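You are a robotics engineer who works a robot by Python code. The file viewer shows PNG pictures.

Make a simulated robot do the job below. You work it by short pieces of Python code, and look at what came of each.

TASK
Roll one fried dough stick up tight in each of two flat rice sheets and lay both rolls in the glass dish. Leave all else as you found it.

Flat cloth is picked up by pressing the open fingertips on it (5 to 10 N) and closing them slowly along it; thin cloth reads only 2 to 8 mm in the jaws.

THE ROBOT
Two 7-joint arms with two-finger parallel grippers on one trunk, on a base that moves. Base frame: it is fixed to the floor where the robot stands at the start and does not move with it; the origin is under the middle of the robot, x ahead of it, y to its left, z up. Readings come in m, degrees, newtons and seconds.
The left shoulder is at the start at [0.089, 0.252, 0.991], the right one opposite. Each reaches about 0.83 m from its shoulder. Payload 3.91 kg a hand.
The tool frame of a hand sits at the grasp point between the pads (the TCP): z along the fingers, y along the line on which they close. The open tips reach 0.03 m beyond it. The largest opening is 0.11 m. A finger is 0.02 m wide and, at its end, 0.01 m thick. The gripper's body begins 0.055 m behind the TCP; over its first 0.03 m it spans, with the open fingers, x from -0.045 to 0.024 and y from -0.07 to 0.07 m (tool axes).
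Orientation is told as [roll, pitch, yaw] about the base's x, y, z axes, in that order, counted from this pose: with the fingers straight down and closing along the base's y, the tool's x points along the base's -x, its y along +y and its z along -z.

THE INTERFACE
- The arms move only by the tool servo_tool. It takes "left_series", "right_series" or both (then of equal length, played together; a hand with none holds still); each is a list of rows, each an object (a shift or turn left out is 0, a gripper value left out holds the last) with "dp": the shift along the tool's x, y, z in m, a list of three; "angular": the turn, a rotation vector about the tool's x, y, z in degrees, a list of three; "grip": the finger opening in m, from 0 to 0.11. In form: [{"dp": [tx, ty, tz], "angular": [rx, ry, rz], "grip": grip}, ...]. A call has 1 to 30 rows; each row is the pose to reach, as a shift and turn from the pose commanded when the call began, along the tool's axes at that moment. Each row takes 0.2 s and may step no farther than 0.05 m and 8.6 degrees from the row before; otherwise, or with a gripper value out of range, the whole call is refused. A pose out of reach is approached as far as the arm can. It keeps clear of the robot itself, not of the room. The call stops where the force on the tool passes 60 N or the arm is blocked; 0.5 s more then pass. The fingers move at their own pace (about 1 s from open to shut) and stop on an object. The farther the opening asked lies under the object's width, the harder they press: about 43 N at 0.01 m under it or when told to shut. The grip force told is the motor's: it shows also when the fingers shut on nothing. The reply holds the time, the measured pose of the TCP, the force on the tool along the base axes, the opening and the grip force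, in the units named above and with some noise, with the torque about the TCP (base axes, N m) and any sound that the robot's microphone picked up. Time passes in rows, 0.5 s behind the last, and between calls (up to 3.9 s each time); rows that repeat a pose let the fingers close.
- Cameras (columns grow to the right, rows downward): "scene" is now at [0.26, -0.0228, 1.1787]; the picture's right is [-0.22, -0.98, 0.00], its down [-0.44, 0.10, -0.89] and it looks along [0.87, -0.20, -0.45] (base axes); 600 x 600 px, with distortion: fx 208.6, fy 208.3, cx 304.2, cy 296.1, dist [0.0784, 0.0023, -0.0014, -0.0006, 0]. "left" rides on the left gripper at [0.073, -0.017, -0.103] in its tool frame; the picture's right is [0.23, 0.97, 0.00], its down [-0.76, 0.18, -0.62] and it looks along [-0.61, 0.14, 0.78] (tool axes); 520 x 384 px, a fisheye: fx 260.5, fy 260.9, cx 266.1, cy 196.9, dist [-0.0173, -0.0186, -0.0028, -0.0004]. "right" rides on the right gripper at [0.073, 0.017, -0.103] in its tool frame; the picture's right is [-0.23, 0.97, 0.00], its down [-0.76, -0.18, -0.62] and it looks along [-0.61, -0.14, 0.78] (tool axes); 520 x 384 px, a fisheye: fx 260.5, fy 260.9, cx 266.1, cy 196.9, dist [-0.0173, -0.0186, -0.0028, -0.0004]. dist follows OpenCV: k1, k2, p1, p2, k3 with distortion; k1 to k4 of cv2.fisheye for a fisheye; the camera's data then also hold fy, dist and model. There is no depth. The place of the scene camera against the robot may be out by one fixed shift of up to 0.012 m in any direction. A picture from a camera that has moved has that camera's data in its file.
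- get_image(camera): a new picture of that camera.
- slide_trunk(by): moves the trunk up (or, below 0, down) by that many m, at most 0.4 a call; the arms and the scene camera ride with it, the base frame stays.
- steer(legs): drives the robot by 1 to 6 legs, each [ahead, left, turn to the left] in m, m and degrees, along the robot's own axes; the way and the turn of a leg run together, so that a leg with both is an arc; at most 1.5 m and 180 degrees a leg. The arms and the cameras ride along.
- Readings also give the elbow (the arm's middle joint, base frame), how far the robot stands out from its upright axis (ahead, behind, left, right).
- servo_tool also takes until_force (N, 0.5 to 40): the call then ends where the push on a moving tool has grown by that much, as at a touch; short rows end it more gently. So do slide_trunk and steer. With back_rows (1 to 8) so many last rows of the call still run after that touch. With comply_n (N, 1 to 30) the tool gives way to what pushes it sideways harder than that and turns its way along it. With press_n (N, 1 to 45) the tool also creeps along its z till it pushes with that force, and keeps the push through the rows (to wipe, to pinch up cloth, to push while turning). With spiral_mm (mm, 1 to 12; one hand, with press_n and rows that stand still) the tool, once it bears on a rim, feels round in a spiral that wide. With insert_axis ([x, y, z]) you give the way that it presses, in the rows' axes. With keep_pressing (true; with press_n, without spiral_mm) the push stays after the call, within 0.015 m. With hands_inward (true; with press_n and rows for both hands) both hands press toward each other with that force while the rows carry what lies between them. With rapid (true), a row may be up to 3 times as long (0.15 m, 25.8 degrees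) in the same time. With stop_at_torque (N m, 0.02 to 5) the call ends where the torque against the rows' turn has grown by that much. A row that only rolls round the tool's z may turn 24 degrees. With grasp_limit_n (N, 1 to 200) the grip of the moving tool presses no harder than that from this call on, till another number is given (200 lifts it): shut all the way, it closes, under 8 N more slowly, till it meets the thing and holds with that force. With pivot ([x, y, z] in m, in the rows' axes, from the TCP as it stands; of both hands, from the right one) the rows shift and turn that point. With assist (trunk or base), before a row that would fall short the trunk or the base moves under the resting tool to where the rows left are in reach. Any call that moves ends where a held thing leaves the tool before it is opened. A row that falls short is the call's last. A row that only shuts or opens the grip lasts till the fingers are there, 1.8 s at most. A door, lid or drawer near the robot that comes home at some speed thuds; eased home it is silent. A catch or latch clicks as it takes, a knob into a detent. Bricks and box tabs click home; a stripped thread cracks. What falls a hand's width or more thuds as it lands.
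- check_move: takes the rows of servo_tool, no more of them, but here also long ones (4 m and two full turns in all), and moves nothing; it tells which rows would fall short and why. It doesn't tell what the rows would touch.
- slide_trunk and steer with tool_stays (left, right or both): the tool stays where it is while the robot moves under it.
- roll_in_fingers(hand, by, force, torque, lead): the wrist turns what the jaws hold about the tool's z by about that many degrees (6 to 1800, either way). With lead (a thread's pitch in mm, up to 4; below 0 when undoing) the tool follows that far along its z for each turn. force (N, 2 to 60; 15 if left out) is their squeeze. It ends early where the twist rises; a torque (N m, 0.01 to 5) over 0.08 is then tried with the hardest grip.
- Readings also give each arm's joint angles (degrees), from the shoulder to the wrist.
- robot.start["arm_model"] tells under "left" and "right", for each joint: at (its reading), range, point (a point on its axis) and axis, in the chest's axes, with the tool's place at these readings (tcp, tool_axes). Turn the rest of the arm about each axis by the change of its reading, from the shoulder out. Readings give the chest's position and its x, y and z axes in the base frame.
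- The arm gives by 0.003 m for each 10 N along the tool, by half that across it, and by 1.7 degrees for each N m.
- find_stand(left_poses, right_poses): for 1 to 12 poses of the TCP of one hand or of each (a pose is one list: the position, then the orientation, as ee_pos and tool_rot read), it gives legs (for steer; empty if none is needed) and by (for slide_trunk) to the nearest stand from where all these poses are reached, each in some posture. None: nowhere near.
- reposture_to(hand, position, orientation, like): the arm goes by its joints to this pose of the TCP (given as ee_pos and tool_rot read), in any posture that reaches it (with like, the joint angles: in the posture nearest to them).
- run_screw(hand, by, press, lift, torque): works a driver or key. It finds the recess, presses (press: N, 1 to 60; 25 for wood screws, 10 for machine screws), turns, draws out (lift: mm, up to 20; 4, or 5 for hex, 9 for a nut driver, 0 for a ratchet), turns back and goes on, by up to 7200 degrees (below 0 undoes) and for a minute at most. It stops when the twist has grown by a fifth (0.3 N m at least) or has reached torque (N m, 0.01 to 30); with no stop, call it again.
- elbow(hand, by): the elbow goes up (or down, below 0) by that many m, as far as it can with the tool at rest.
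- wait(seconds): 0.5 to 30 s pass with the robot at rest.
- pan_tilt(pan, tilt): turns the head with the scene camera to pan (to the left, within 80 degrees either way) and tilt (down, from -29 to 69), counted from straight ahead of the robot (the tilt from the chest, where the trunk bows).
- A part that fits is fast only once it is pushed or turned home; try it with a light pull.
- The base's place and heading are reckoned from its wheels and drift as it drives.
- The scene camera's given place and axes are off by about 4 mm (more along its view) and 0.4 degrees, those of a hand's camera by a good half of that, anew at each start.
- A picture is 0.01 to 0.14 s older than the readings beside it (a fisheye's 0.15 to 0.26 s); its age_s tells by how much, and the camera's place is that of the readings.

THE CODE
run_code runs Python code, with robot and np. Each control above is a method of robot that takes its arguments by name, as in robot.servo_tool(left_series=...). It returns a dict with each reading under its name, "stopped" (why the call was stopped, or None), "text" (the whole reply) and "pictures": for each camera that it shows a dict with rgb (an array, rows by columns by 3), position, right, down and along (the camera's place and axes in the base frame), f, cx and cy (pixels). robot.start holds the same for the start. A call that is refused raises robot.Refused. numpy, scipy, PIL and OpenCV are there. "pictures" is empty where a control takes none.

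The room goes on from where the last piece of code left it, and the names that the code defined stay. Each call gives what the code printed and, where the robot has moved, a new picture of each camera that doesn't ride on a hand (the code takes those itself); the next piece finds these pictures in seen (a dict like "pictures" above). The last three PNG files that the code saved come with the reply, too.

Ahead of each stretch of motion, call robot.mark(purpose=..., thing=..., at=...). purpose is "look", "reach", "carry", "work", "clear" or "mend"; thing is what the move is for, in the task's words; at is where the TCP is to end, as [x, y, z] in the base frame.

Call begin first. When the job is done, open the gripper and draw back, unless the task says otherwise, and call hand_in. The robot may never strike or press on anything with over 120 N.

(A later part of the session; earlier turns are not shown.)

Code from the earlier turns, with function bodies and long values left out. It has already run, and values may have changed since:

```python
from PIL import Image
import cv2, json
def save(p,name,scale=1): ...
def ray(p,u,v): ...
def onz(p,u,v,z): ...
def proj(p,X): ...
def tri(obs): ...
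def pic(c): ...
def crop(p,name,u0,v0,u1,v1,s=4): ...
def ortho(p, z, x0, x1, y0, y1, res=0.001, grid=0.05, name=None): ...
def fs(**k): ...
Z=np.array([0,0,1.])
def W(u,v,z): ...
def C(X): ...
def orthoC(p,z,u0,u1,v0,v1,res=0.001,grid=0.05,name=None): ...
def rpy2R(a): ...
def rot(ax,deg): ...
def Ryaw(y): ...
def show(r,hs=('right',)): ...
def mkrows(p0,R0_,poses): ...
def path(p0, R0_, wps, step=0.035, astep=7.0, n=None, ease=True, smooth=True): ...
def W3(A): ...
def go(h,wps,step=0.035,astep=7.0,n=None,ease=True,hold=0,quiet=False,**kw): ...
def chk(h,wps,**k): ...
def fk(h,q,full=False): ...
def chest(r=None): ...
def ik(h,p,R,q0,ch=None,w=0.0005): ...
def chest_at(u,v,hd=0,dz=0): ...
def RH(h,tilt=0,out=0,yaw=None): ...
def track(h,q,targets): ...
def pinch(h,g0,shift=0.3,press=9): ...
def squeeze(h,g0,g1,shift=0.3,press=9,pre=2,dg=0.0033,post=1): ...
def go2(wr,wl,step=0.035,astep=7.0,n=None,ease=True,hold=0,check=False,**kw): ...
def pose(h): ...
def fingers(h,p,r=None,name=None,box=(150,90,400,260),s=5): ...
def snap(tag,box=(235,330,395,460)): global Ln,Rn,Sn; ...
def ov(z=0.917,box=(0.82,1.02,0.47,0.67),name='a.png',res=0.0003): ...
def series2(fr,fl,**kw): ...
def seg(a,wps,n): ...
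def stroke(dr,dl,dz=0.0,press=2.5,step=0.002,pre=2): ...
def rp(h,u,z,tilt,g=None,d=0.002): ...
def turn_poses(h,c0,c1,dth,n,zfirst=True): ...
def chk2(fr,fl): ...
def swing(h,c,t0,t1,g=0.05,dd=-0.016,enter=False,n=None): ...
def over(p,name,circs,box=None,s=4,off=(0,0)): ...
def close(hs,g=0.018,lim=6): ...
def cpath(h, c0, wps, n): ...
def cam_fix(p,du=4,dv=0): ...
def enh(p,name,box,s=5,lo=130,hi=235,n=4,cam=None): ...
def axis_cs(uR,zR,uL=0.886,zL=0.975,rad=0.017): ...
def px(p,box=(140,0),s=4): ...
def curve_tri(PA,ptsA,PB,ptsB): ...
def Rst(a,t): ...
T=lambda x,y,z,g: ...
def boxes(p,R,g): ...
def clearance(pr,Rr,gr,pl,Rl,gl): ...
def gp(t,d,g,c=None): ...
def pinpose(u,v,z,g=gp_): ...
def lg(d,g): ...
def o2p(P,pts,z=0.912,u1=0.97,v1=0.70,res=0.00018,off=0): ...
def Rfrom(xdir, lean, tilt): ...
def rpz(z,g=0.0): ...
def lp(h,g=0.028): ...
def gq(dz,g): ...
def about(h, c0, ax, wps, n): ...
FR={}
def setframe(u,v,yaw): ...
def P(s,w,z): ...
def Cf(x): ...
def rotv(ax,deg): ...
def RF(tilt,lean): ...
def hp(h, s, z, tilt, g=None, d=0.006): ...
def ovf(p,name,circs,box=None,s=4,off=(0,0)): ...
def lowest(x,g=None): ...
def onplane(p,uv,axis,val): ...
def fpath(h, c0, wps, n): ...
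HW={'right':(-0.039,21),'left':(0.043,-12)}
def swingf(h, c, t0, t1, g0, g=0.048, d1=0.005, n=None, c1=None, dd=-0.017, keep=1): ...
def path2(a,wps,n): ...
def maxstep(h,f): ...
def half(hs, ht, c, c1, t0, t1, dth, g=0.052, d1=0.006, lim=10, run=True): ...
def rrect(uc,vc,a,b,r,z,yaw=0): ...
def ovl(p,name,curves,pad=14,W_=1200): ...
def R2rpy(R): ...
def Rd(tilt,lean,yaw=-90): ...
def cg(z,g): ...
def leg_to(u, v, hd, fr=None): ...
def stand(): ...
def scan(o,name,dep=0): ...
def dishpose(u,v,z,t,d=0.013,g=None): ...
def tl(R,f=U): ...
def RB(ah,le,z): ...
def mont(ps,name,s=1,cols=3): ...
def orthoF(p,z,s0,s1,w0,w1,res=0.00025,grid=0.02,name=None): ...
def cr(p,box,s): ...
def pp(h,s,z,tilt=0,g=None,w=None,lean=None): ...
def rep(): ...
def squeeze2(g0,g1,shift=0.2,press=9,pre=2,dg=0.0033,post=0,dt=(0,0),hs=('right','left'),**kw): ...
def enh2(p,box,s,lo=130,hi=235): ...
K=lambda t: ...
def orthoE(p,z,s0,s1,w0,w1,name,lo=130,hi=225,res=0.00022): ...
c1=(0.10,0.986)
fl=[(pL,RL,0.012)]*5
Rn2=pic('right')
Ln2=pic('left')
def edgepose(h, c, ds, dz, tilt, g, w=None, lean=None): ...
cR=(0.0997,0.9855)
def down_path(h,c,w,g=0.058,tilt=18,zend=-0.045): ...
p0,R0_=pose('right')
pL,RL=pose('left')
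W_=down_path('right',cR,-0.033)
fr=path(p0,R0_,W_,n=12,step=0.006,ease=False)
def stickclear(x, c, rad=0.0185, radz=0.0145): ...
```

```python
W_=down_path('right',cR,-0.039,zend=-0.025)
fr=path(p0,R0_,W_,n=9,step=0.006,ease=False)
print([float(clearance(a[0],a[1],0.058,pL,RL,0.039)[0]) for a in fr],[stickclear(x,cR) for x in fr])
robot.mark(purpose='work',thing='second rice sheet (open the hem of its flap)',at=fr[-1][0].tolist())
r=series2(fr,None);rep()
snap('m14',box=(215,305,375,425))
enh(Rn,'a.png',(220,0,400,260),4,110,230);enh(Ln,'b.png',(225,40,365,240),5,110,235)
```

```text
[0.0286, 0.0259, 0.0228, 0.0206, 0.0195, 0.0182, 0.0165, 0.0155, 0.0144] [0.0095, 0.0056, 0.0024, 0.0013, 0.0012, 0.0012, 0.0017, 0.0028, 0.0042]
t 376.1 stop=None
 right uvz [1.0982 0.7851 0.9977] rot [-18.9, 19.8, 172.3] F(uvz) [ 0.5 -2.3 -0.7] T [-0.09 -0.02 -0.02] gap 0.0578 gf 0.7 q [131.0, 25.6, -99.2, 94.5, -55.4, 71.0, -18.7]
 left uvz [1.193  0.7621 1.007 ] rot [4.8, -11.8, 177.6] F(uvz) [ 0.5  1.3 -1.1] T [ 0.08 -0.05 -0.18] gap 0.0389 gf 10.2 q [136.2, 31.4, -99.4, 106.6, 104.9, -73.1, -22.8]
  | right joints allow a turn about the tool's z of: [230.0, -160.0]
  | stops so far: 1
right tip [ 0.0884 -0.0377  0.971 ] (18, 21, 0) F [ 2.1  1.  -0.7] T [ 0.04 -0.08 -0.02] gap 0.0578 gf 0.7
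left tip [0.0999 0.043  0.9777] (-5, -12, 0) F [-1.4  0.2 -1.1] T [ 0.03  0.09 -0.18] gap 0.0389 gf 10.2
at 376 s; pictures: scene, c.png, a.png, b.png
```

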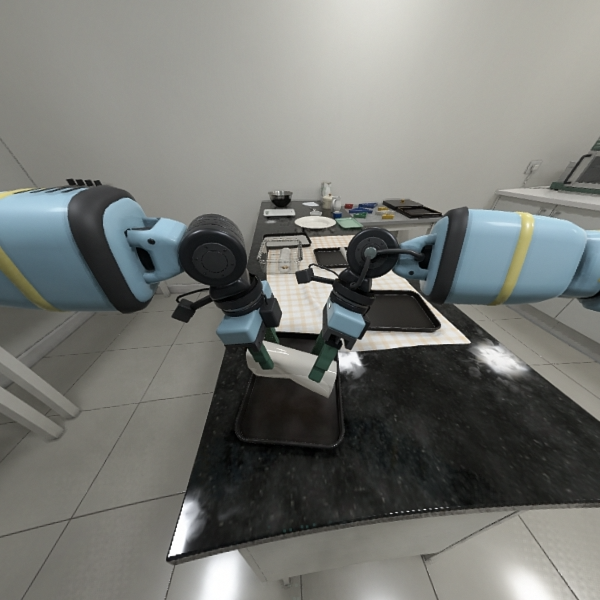

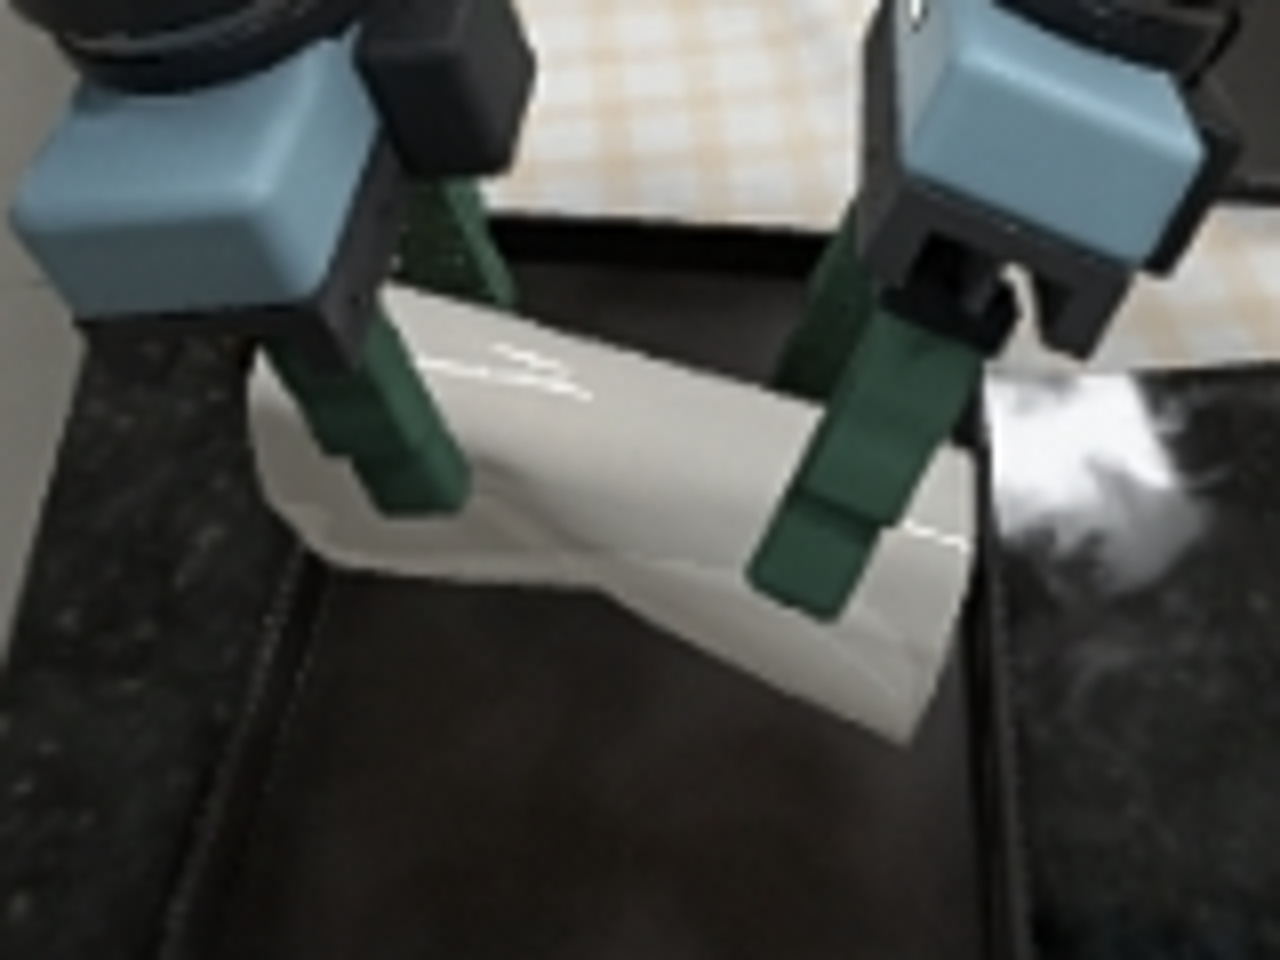

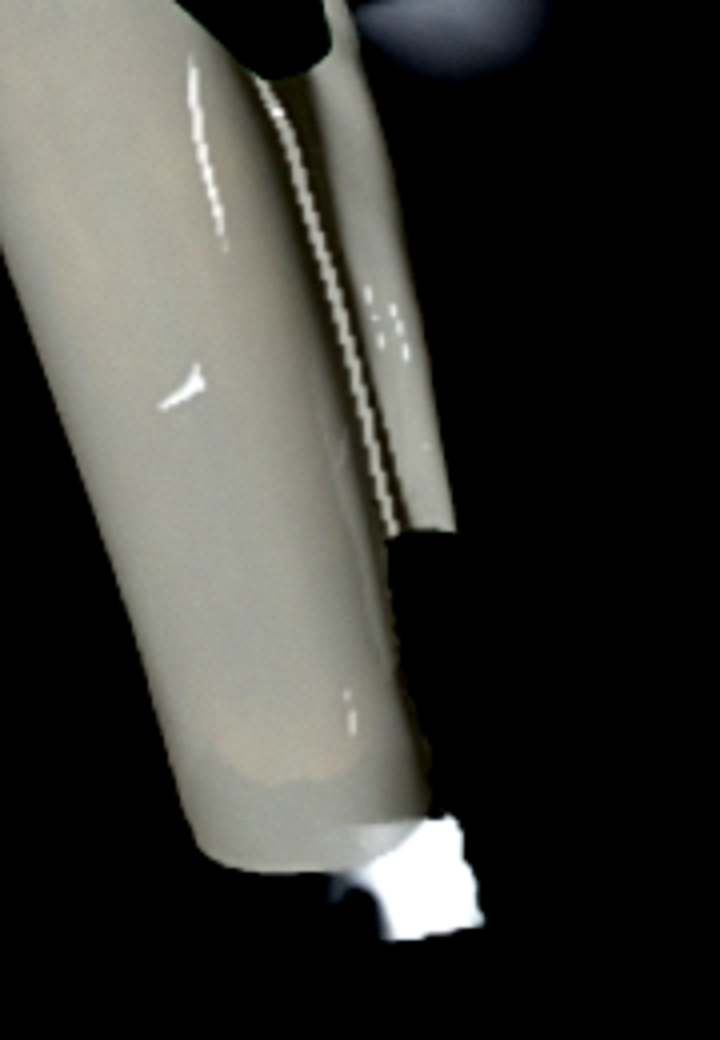

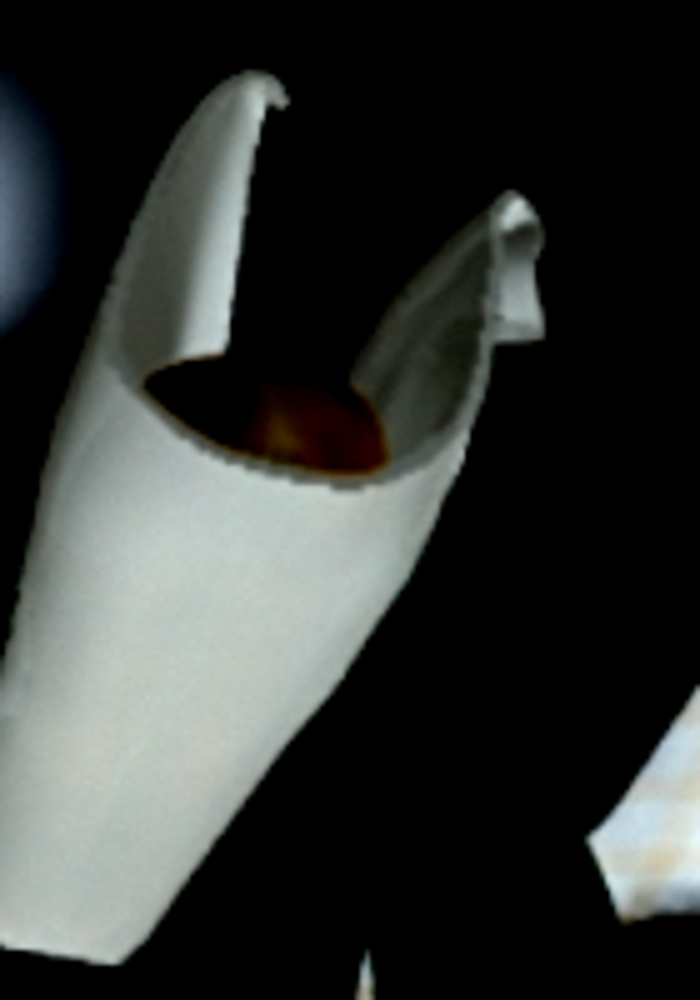

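```python
save(Rn,'a.png',2);save(Ln,'b.png',2)
def ovs(p,name,A,B,rad=(0.0185,0.0145),box=None,s=6,off=(0,0)):
    # overlay of the wrapped stick between axis points A and B
    ax=(B-A)/np.linalg.norm(B-A);e1=np.cross(ax,Z);e1/=np.linalg.norm(e1);e2=np.cross(e1,ax)
    box=box or (0,0,p['rgb'].shape[1],p['rgb'].shape[0])
    im=np.array(Image.fromarray(p['rgb']).crop(box).resize(((box[2]-box[0])*s,(box[3]-box[1])*s),Image.BICUBIC))
    for t in np.linspace(0,1,7):
        c=A+(B-A)*t;th=np.linspace(0,2*np.pi,40)
        uv=proj(p,c+np.outer(np.cos(th)*rad[0],e1)+np.outer(np.sin(th)*rad[1],e2))+np.array(off)
        cv2.polylines(im,[((uv+0.5-np.array(box[:2]))*s).astype(np.int32)],True,(255,0,0),1)
    Image.fromarray(im).save(name)
def axis_pts(cl,droop,yaw,wl=0.043):
    d=-FR['a']*np.cos(np.radians(droop))-Z*np.sin(np.radians(droop));d=rotv(Z,yaw)@d
    c=P(cl[0],wl,cl[1]);return c-d*(0.083-wl),c+d*(0.083+wl)
A_,B_=axis_pts((0.099,0.985),16,-1)
ovs(Sn,'c.png',A_,B_,box=(225,325,365,415),s=8)
```

```text
at 376 s; pictures: a.png, b.png, c.png
```

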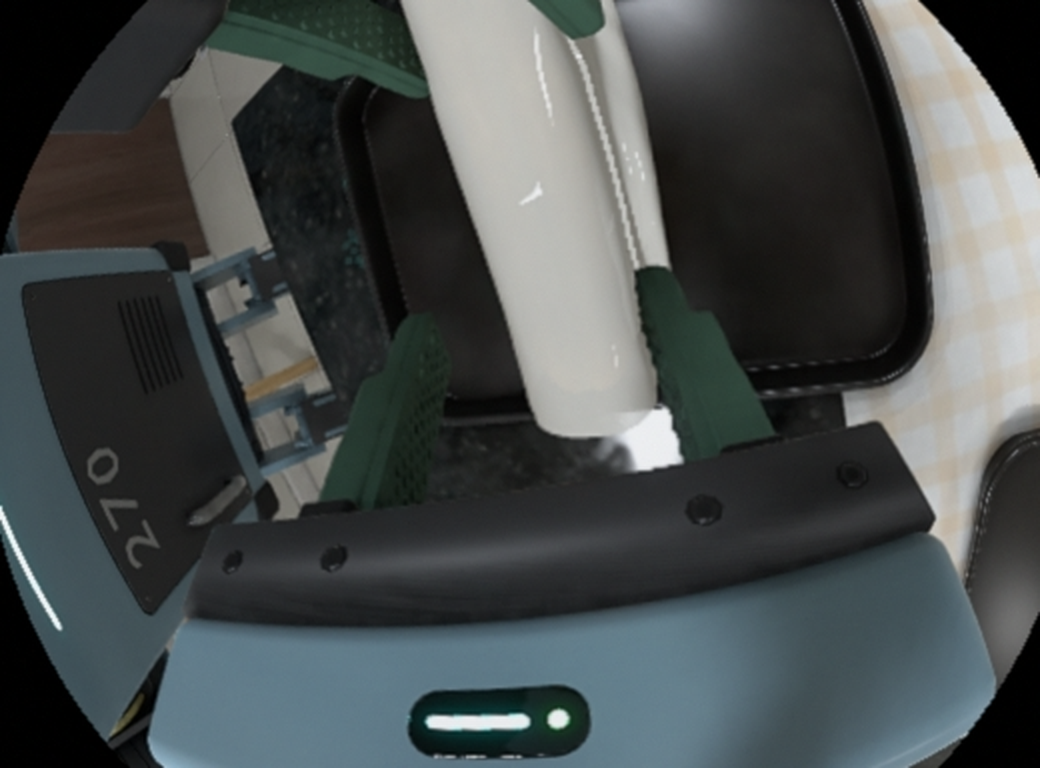

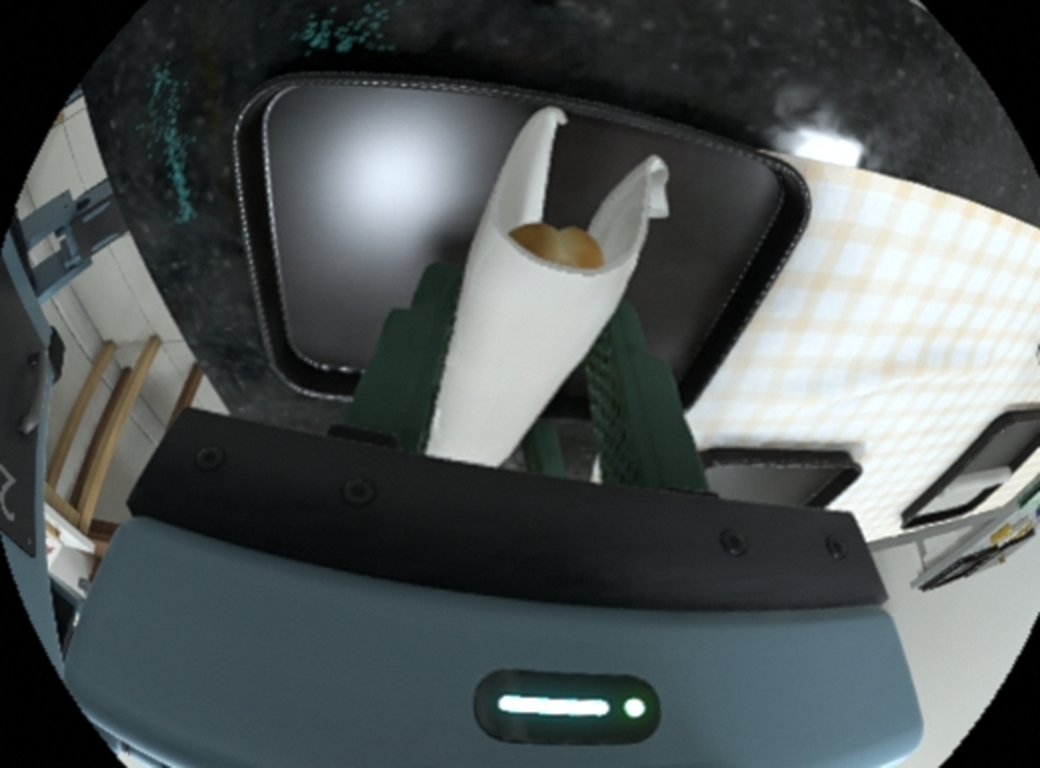

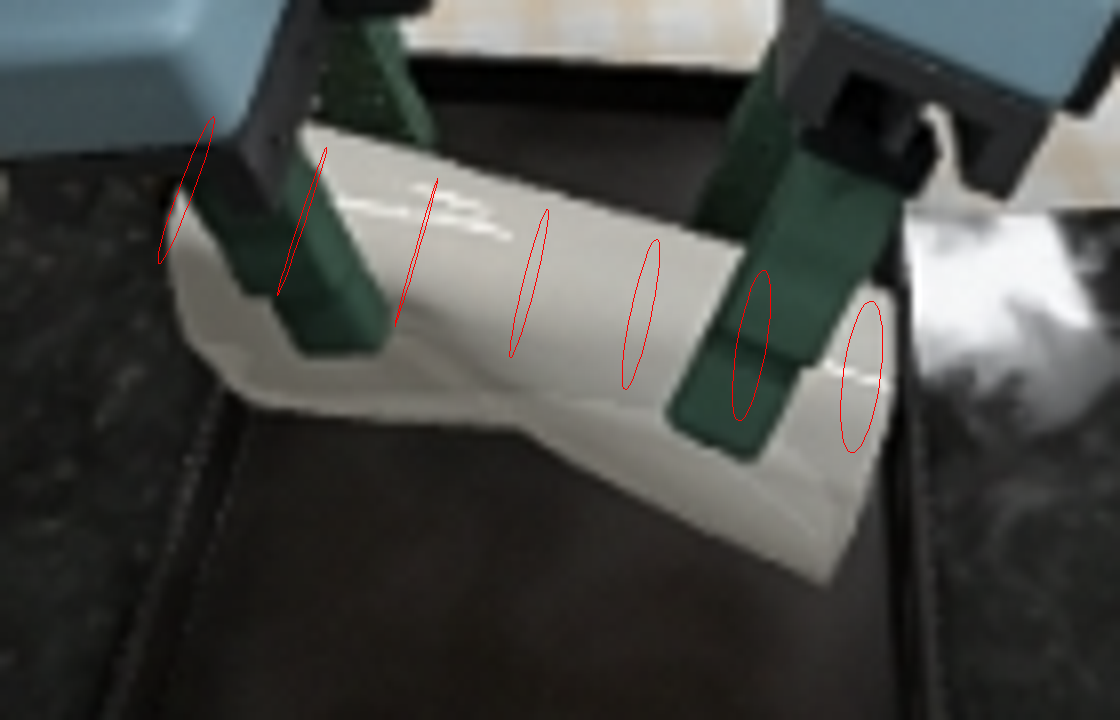

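```python
def rigid(h,cp,steps):
    # steps: (shift, turn about a, roll about f, yaw) applied about the point cp
    p0,R0_=pose(h);out=[]
    for sh,th,ro,ya in steps:
        Rk=rotv(Z,ya)@rotv(FR['a'],th)@rotv(FR['f'],ro);out.append((cp+sh+Rk@(p0-cp),Rk@R0_))
    return out
sm=lambda t:(lambda x:x-0.6*np.sin(2*np.pi*x)/(2*np.pi))(np.clip(t,0,1))
N=17;cA=(0.1005,0.985);cB=(0.085,0.997)
cp=P(cA[0],0.043,cA[1]);sh=P(cB[0],0,cB[1])-P(cA[0],0,cA[1])
fl=rigid('left',cp,[(sh*sm((k-3)/13),57*sm((k-4)/12),-16*sm((k-2)/6),0) for k in range(N)])
p0,R0_=pose('right')
fr=[(p0+FR['f']*0.004,R0_,0.058),(p0+FR['f']*0.007-0.008*R0_[:,2],R0_,0.058)]
W_=[hp('right',0.102,0.981,14,0.058,-0.018),hp('right',0.098,0.989,-5,0.056,-0.022),hp('right',0.091,0.994,-30,0.054,-0.021),hp('right',*cB,-52,0.052,-0.018)]
fr+=path2(fr[-1],W_,N-2)
print([float(clearance(a[0],a[1],0.056,b[0],b[1],0.039)[0]) for a,b in zip(fr,fl)],maxstep('right',fr),maxstep('left',fl))
print([Cf(x[0]+0.03*x[1][:,2]).tolist() for x in fr[:8]])
t_=robot.check_move(right_series=mkrows(*pose('right'),fr),left_series=mkrows(*pose('left'),fl))['text'];print(t_)
```

```text
[0.0132, 0.018, 0.0226, 0.0291, 0.0378, 0.049, 0.0616, 0.0704, 0.0714, 0.0649, 0.0633, 0.067, 0.0705, 0.0715, 0.0727, 0.0739, 0.0723] [0.009 6.049] [1.000e-03 7.472e+00]
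[[0.0921, -0.0379, 0.9712], [0.0974, -0.0407, 0.9783], [0.1022, -0.0428, 0.9849], [0.1048, -0.0446, 0.991], [0.1061, -0.0458, 0.9962], [0.1069, -0.046, 1.0006], [0.105, -0.0464, 1.005], [0.1008, -0.0469, 1.0089]]
every row is in reach
at 376 s; pictures: scene
```

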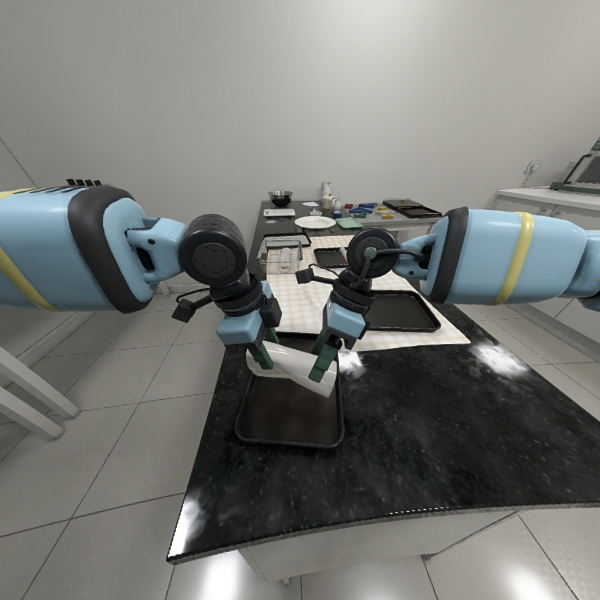

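```python
robot.mark(purpose='mend',thing='second rice sheet with its dough stick (level it and turn the clean edge up)',at=fl[-1][0].tolist())
r=series2(fr,fl);rep()
snap('m15',box=(215,305,375,425))
ovs(Sn,'c.png',P(cB[0],0.083,cB[1]),P(cB[0],-0.083,cB[1]),box=(215,305,375,425),s=8,off=(0,-2.5))
```

```text
t 380.4 stop=None
 right uvz [1.0999 0.8349 1.0242] rot [53.9, 12.8, -164.4] F(uvz) [-0.4 -0.7 -0.6] T [0.02 0.03 0.01] gap 0.0522 gf 0.0 q [149.2, 21.5, -112.5, 141.5, -136.4, 74.9, 39.6]
 left uvz [1.1974 0.7588 1.0109] rot [-55.4, -16.4, -157.6] F(uvz) [-0.3  0.5 -0.1] T [-0.03 -0.08  0.02] gap 0.0385 gf 7.5 q [119.7, 22.8, -93.1, 68.3, 147.7, -101.8, -29.8]
  | left joints allow a turn about the tool's z of: [150.0, -210.0]
  | right joints allow a turn about the tool's z of: [190.0, -230.0]
  | stops so far: 1
right tip [ 0.0702 -0.0475  1.007 ] (-52, 21, 0) F [ 0.8 -0.2 -0.6] T [-0.03  0.01  0.01] gap 0.0522 gf 0.0
left tip [0.079  0.0399 0.9946] (52, -28, 1) F [-0.4 -0.4 -0.1] T [ 0.08 -0.01  0.02] gap 0.0385 gf 7.5
at 381 s; pictures: scene, a.png, b.png, c.png
```

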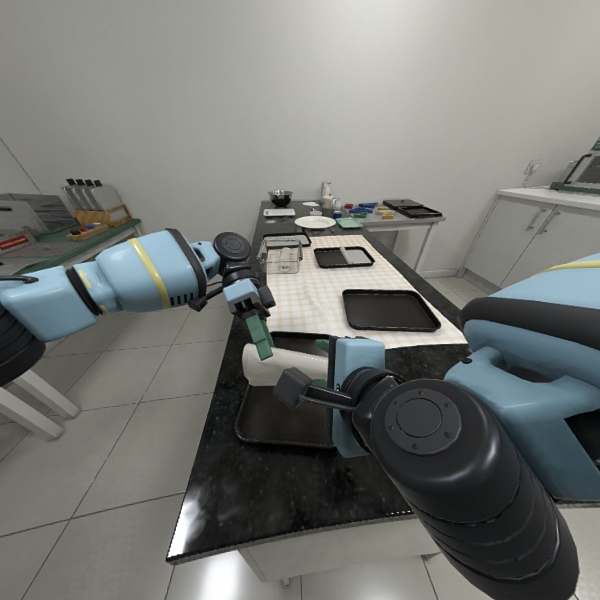

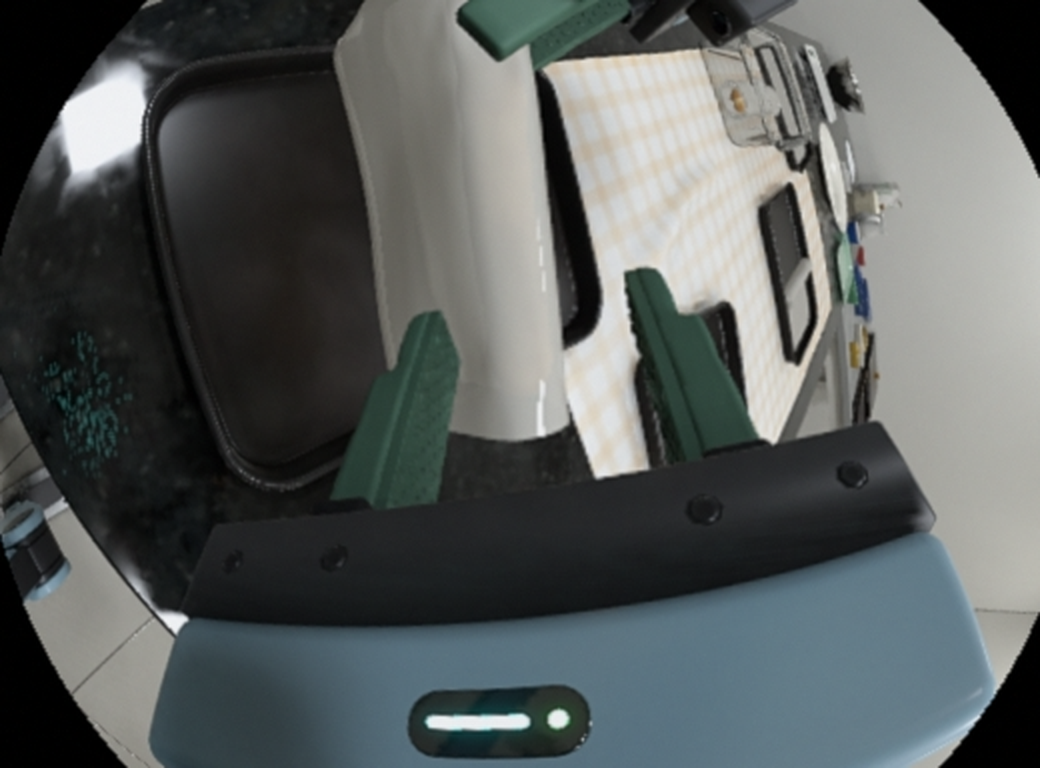

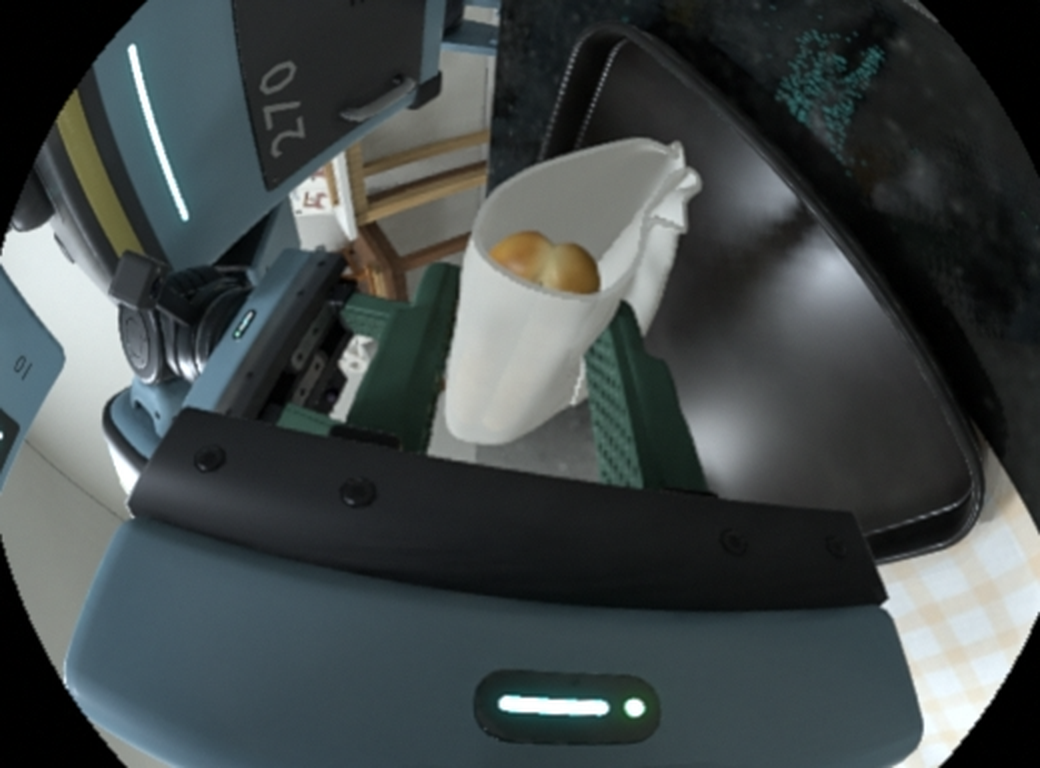

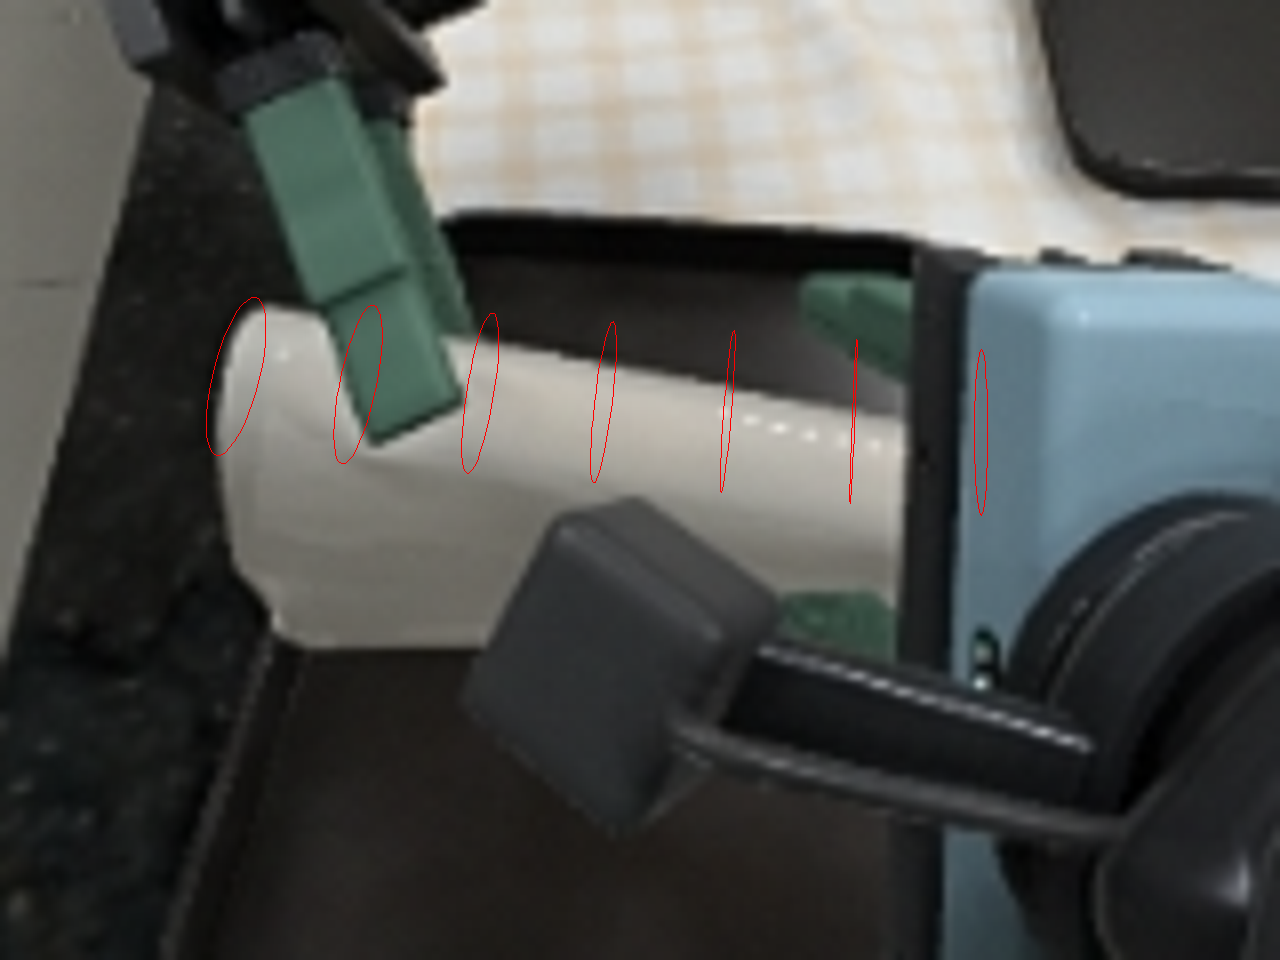

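```python
import inspect
rep()
snap('n0',None) if False else None
```

```text
right tip [ 0.0702 -0.0475  1.007 ] (-52, 21, 0) F [ 0.8 -0.2 -0.6] T [-0.03  0.01  0.01] gap 0.0522 gf 0.0
left tip [0.079  0.0399 0.9946] (52, -28, 1) F [-0.4 -0.4 -0.1] T [ 0.08 -0.01  0.02] gap 0.0385 gf 7.5
at 381 s; pictures: none, as the robot has not moved
```

```python
snap('n0')
print(Sn['rgb'].shape)
```

```text
(600, 600, 3)
at 381 s; pictures: a.png, b.png, c.png
```

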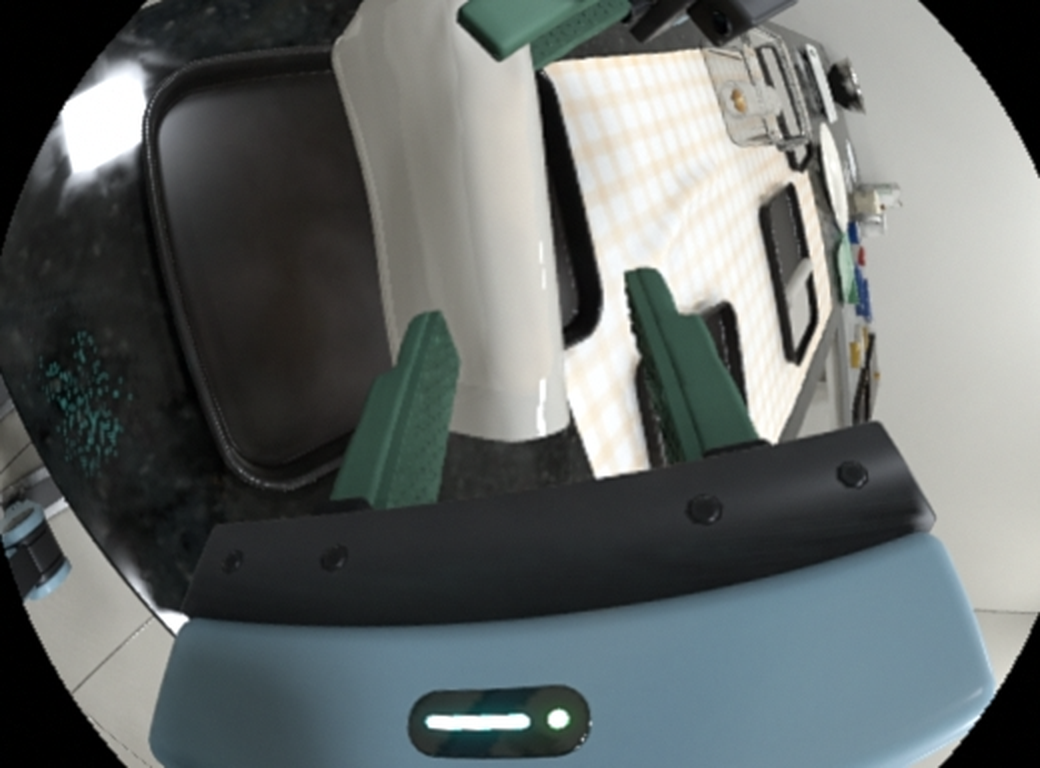

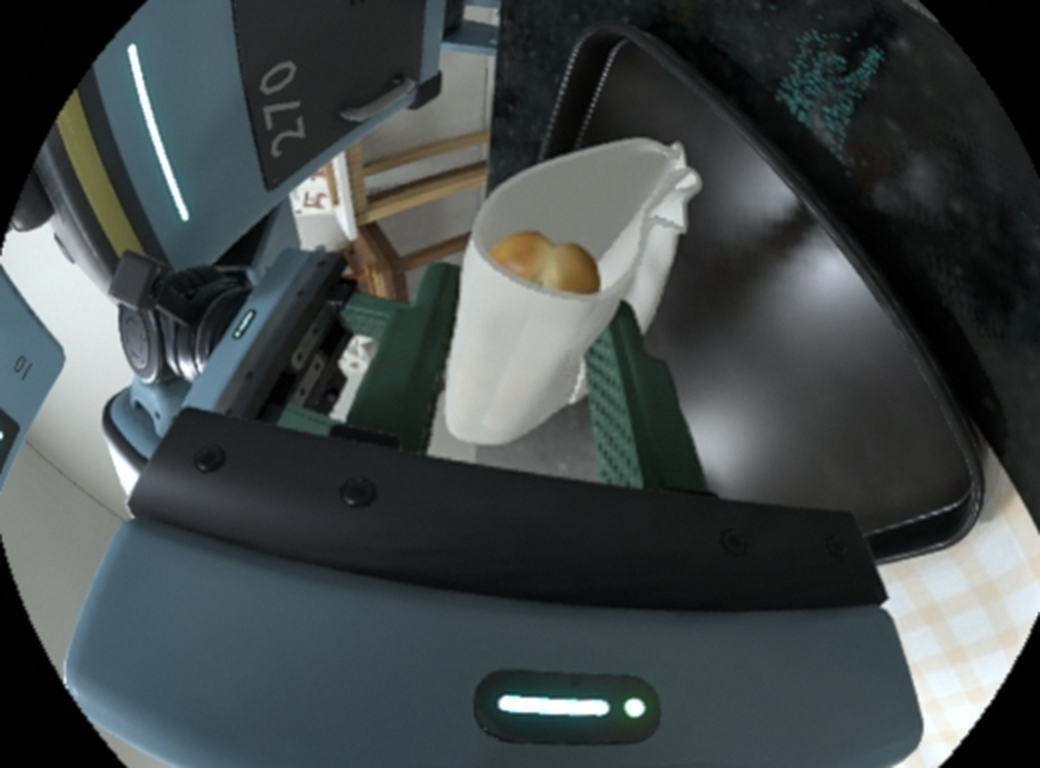

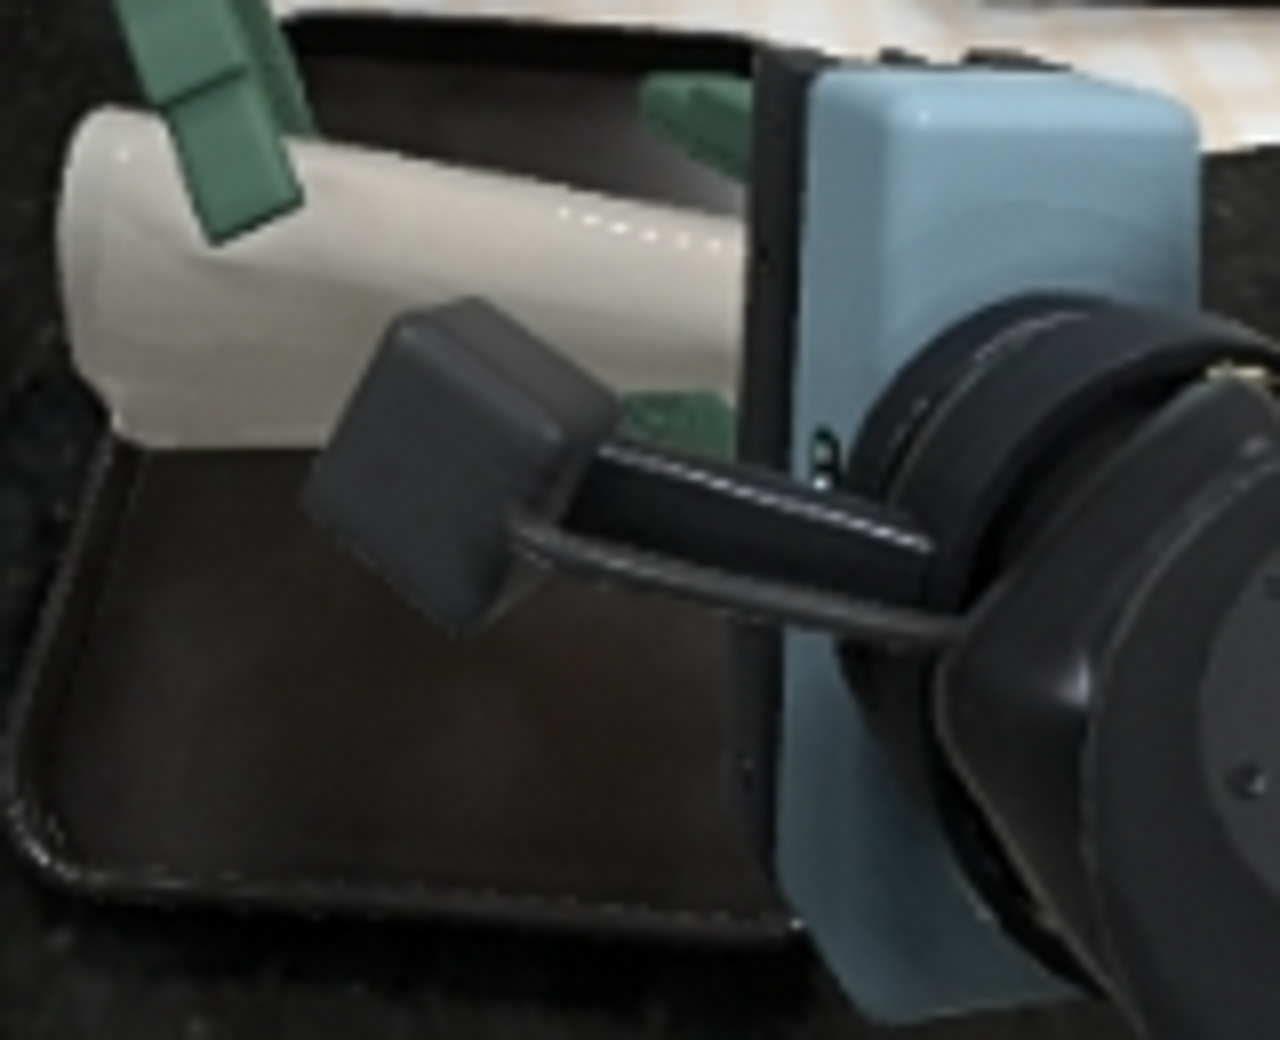

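```python
A,B=axis_pts((0.085,0.997),7,-4)
print(Cf(A),Cf(B))
ovs(Rn,'a.png',A,B,box=(140,0,380,260),s=4)
ovs(Ln,'b.png',A,B,box=(190,50,380,250),s=5)
ovs(Sn,'c.png',A,B,box=(235,330,345,400),s=10,off=(0,-2.5))
```

```text
[0.0878 0.0826 1.0019] [ 0.0763 -0.0818  0.9816]
at 381 s; pictures: a.png, b.png, c.png
```

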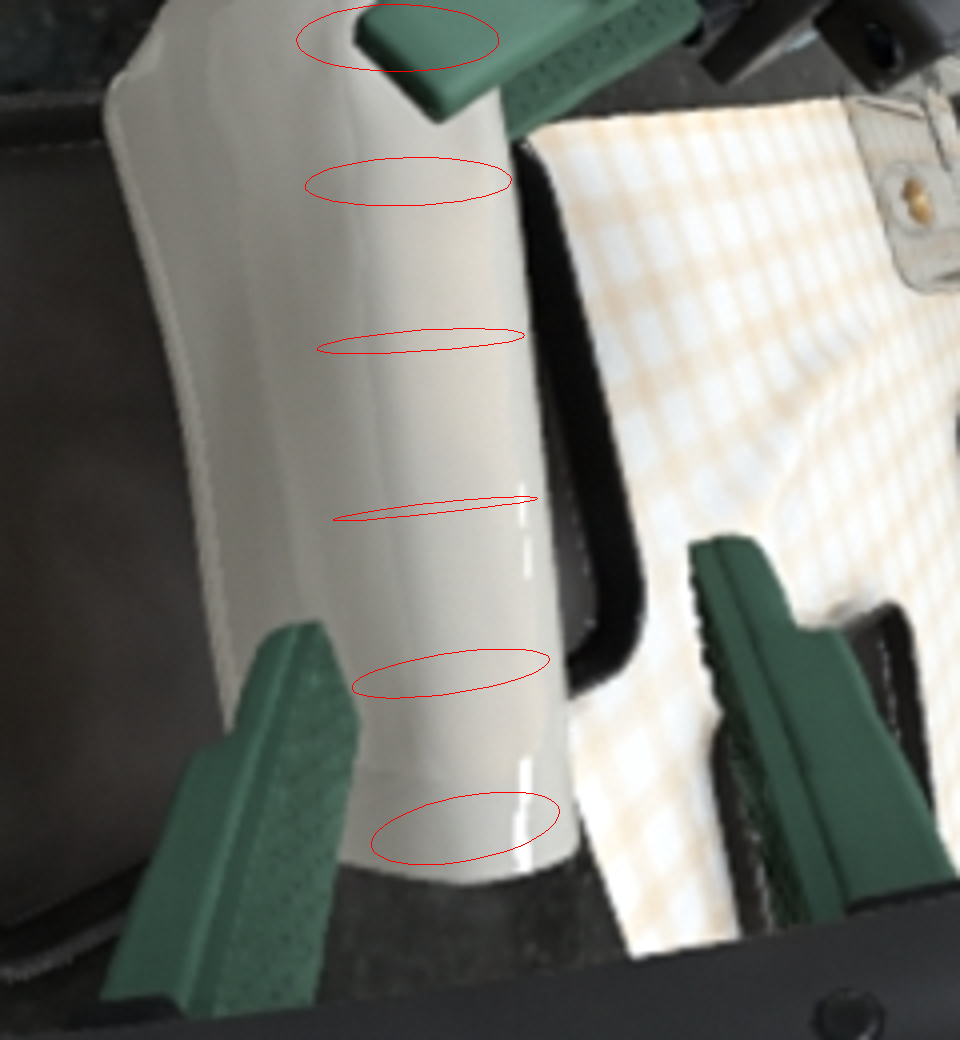

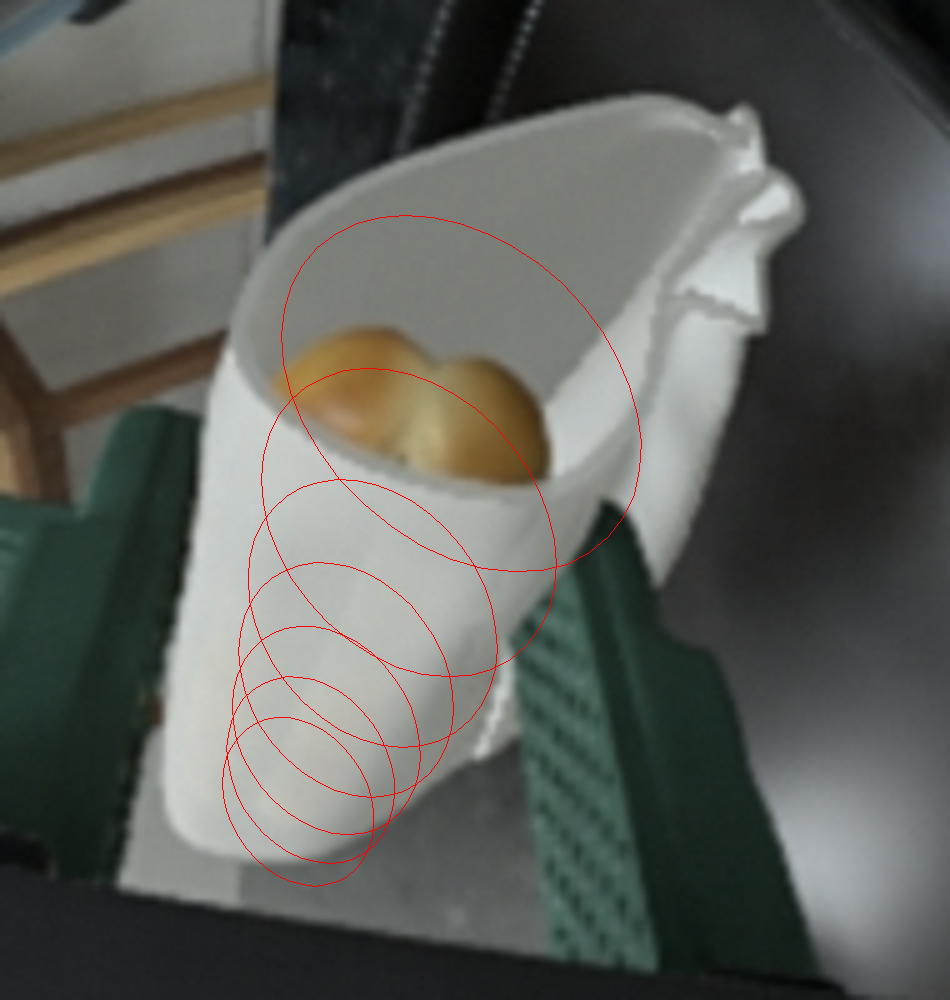

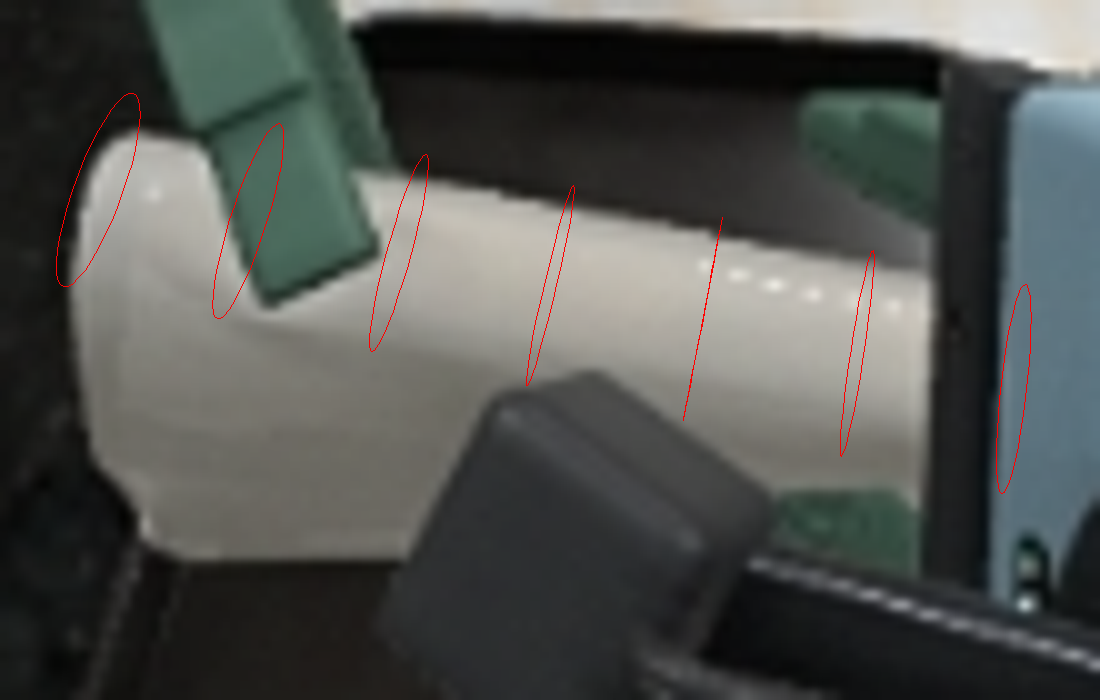

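```python
from scipy.optimize import least_squares
def sil_res(p,uvs,A,B,e1,rad,off=(0,0)):
    ax=(B-A)/np.linalg.norm(B-A);e1=e1-(e1@ax)*ax;e1/=np.linalg.norm(e1);e2=np.cross(ax,e1);out=[]
    for uv in uvs:
        o,d=ray(p,uv[0]-off[0],uv[1]-off[1]);n=np.cross(d,ax);n/=np.linalg.norm(n)
        out.append(abs((o-A)@n)-np.hypot(rad[0]*(n@e1),rad[1]*(n@e2)))
    return np.array(out)
def ovs2(p,name,A,B,e1,rad=(0.0195,0.0145),box=None,s=6,off=(0,0)):
    ax=(B-A)/np.linalg.norm(B-A);e1=e1-(e1@ax)*ax;e1=e1/np.linalg.norm(e1);e2=np.cross(e1,ax)
    box=box or (0,0,p['rgb'].shape[1],p['rgb'].shape[0])
    im=np.array(Image.fromarray(p['rgb']).crop(box).resize(((box[2]-box[0])*s,(box[3]-box[1])*s),Image.BICUBIC))
    for t in np.linspace(0,1,7):
        c=A+(B-A)*t;th=np.linspace(0,2*np.pi,40)
        uv=proj(p,c+np.outer(np.cos(th)*rad[0],e1)+np.outer(np.sin(th)*rad[1],e2))+np.array(off)
        cv2.polylines(im,[((uv+0.5-np.array(box[:2]))*s).astype(np.int32)],True,(255,0,0),1)
    Image.fromarray(im).save(name)
sr=[(268.3,37),(272.1,74.5),(276.5,124.5),(281.5,174.5),(284,207)]
ss=[(247.5,342.5),(273.5,347),(294.5,350.5),(314.5,354.3),(326.5,356.7)]
sl=[(230.5,133.5),(226.5,169.5),(222.5,207.5)]
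e1=pose('left')[1][:,1].copy()
def AB(x): 
    a=P(x[0],0.043,x[1]);b=P(x[2],-0.04,x[3]);d=(b-a)/np.linalg.norm(b-a);return a-d*0.04,a+d*0.126
def res(x):
    A,B=AB(x)
    return np.r_[sil_res(Rn,sr,A,B,e1,(0.0195,0.0145)),0.5*sil_res(Sn,ss,A,B,e1,(0.0195,0.0145),(0,-2.5)),sil_res(Ln,sl,A,B,e1,(0.0195,0.0145))]
o=least_squares(res,[0.085,0.997,0.078,0.987],x_scale=0.01);print(o.x.round(4),(res(o.x)*1000).round(1))
A,B=AB(o.x);print(Cf(A),Cf(B))
ovs2(Rn,'a.png',A,B,e1,box=(140,0,380,260),s=4)
ovs2(Ln,'b.png',A,B,e1,box=(190,50,380,250),s=5)
ovs2(Sn,'c.png',A,B,e1,box=(235,330,345,400),s=10,off=(0,-2.5))
```

```text
[0.083  0.9998 0.077  0.9931] [ 1.5  1.   0.3  0.3 -0.  -1.5 -1.3 -1.  -1.  -1.1 -0.2 -0.3 -0.2]
[0.0858 0.0828 1.0029] [ 0.0739 -0.0823  0.9897]
at 381 s; pictures: a.png, b.png, c.png
```

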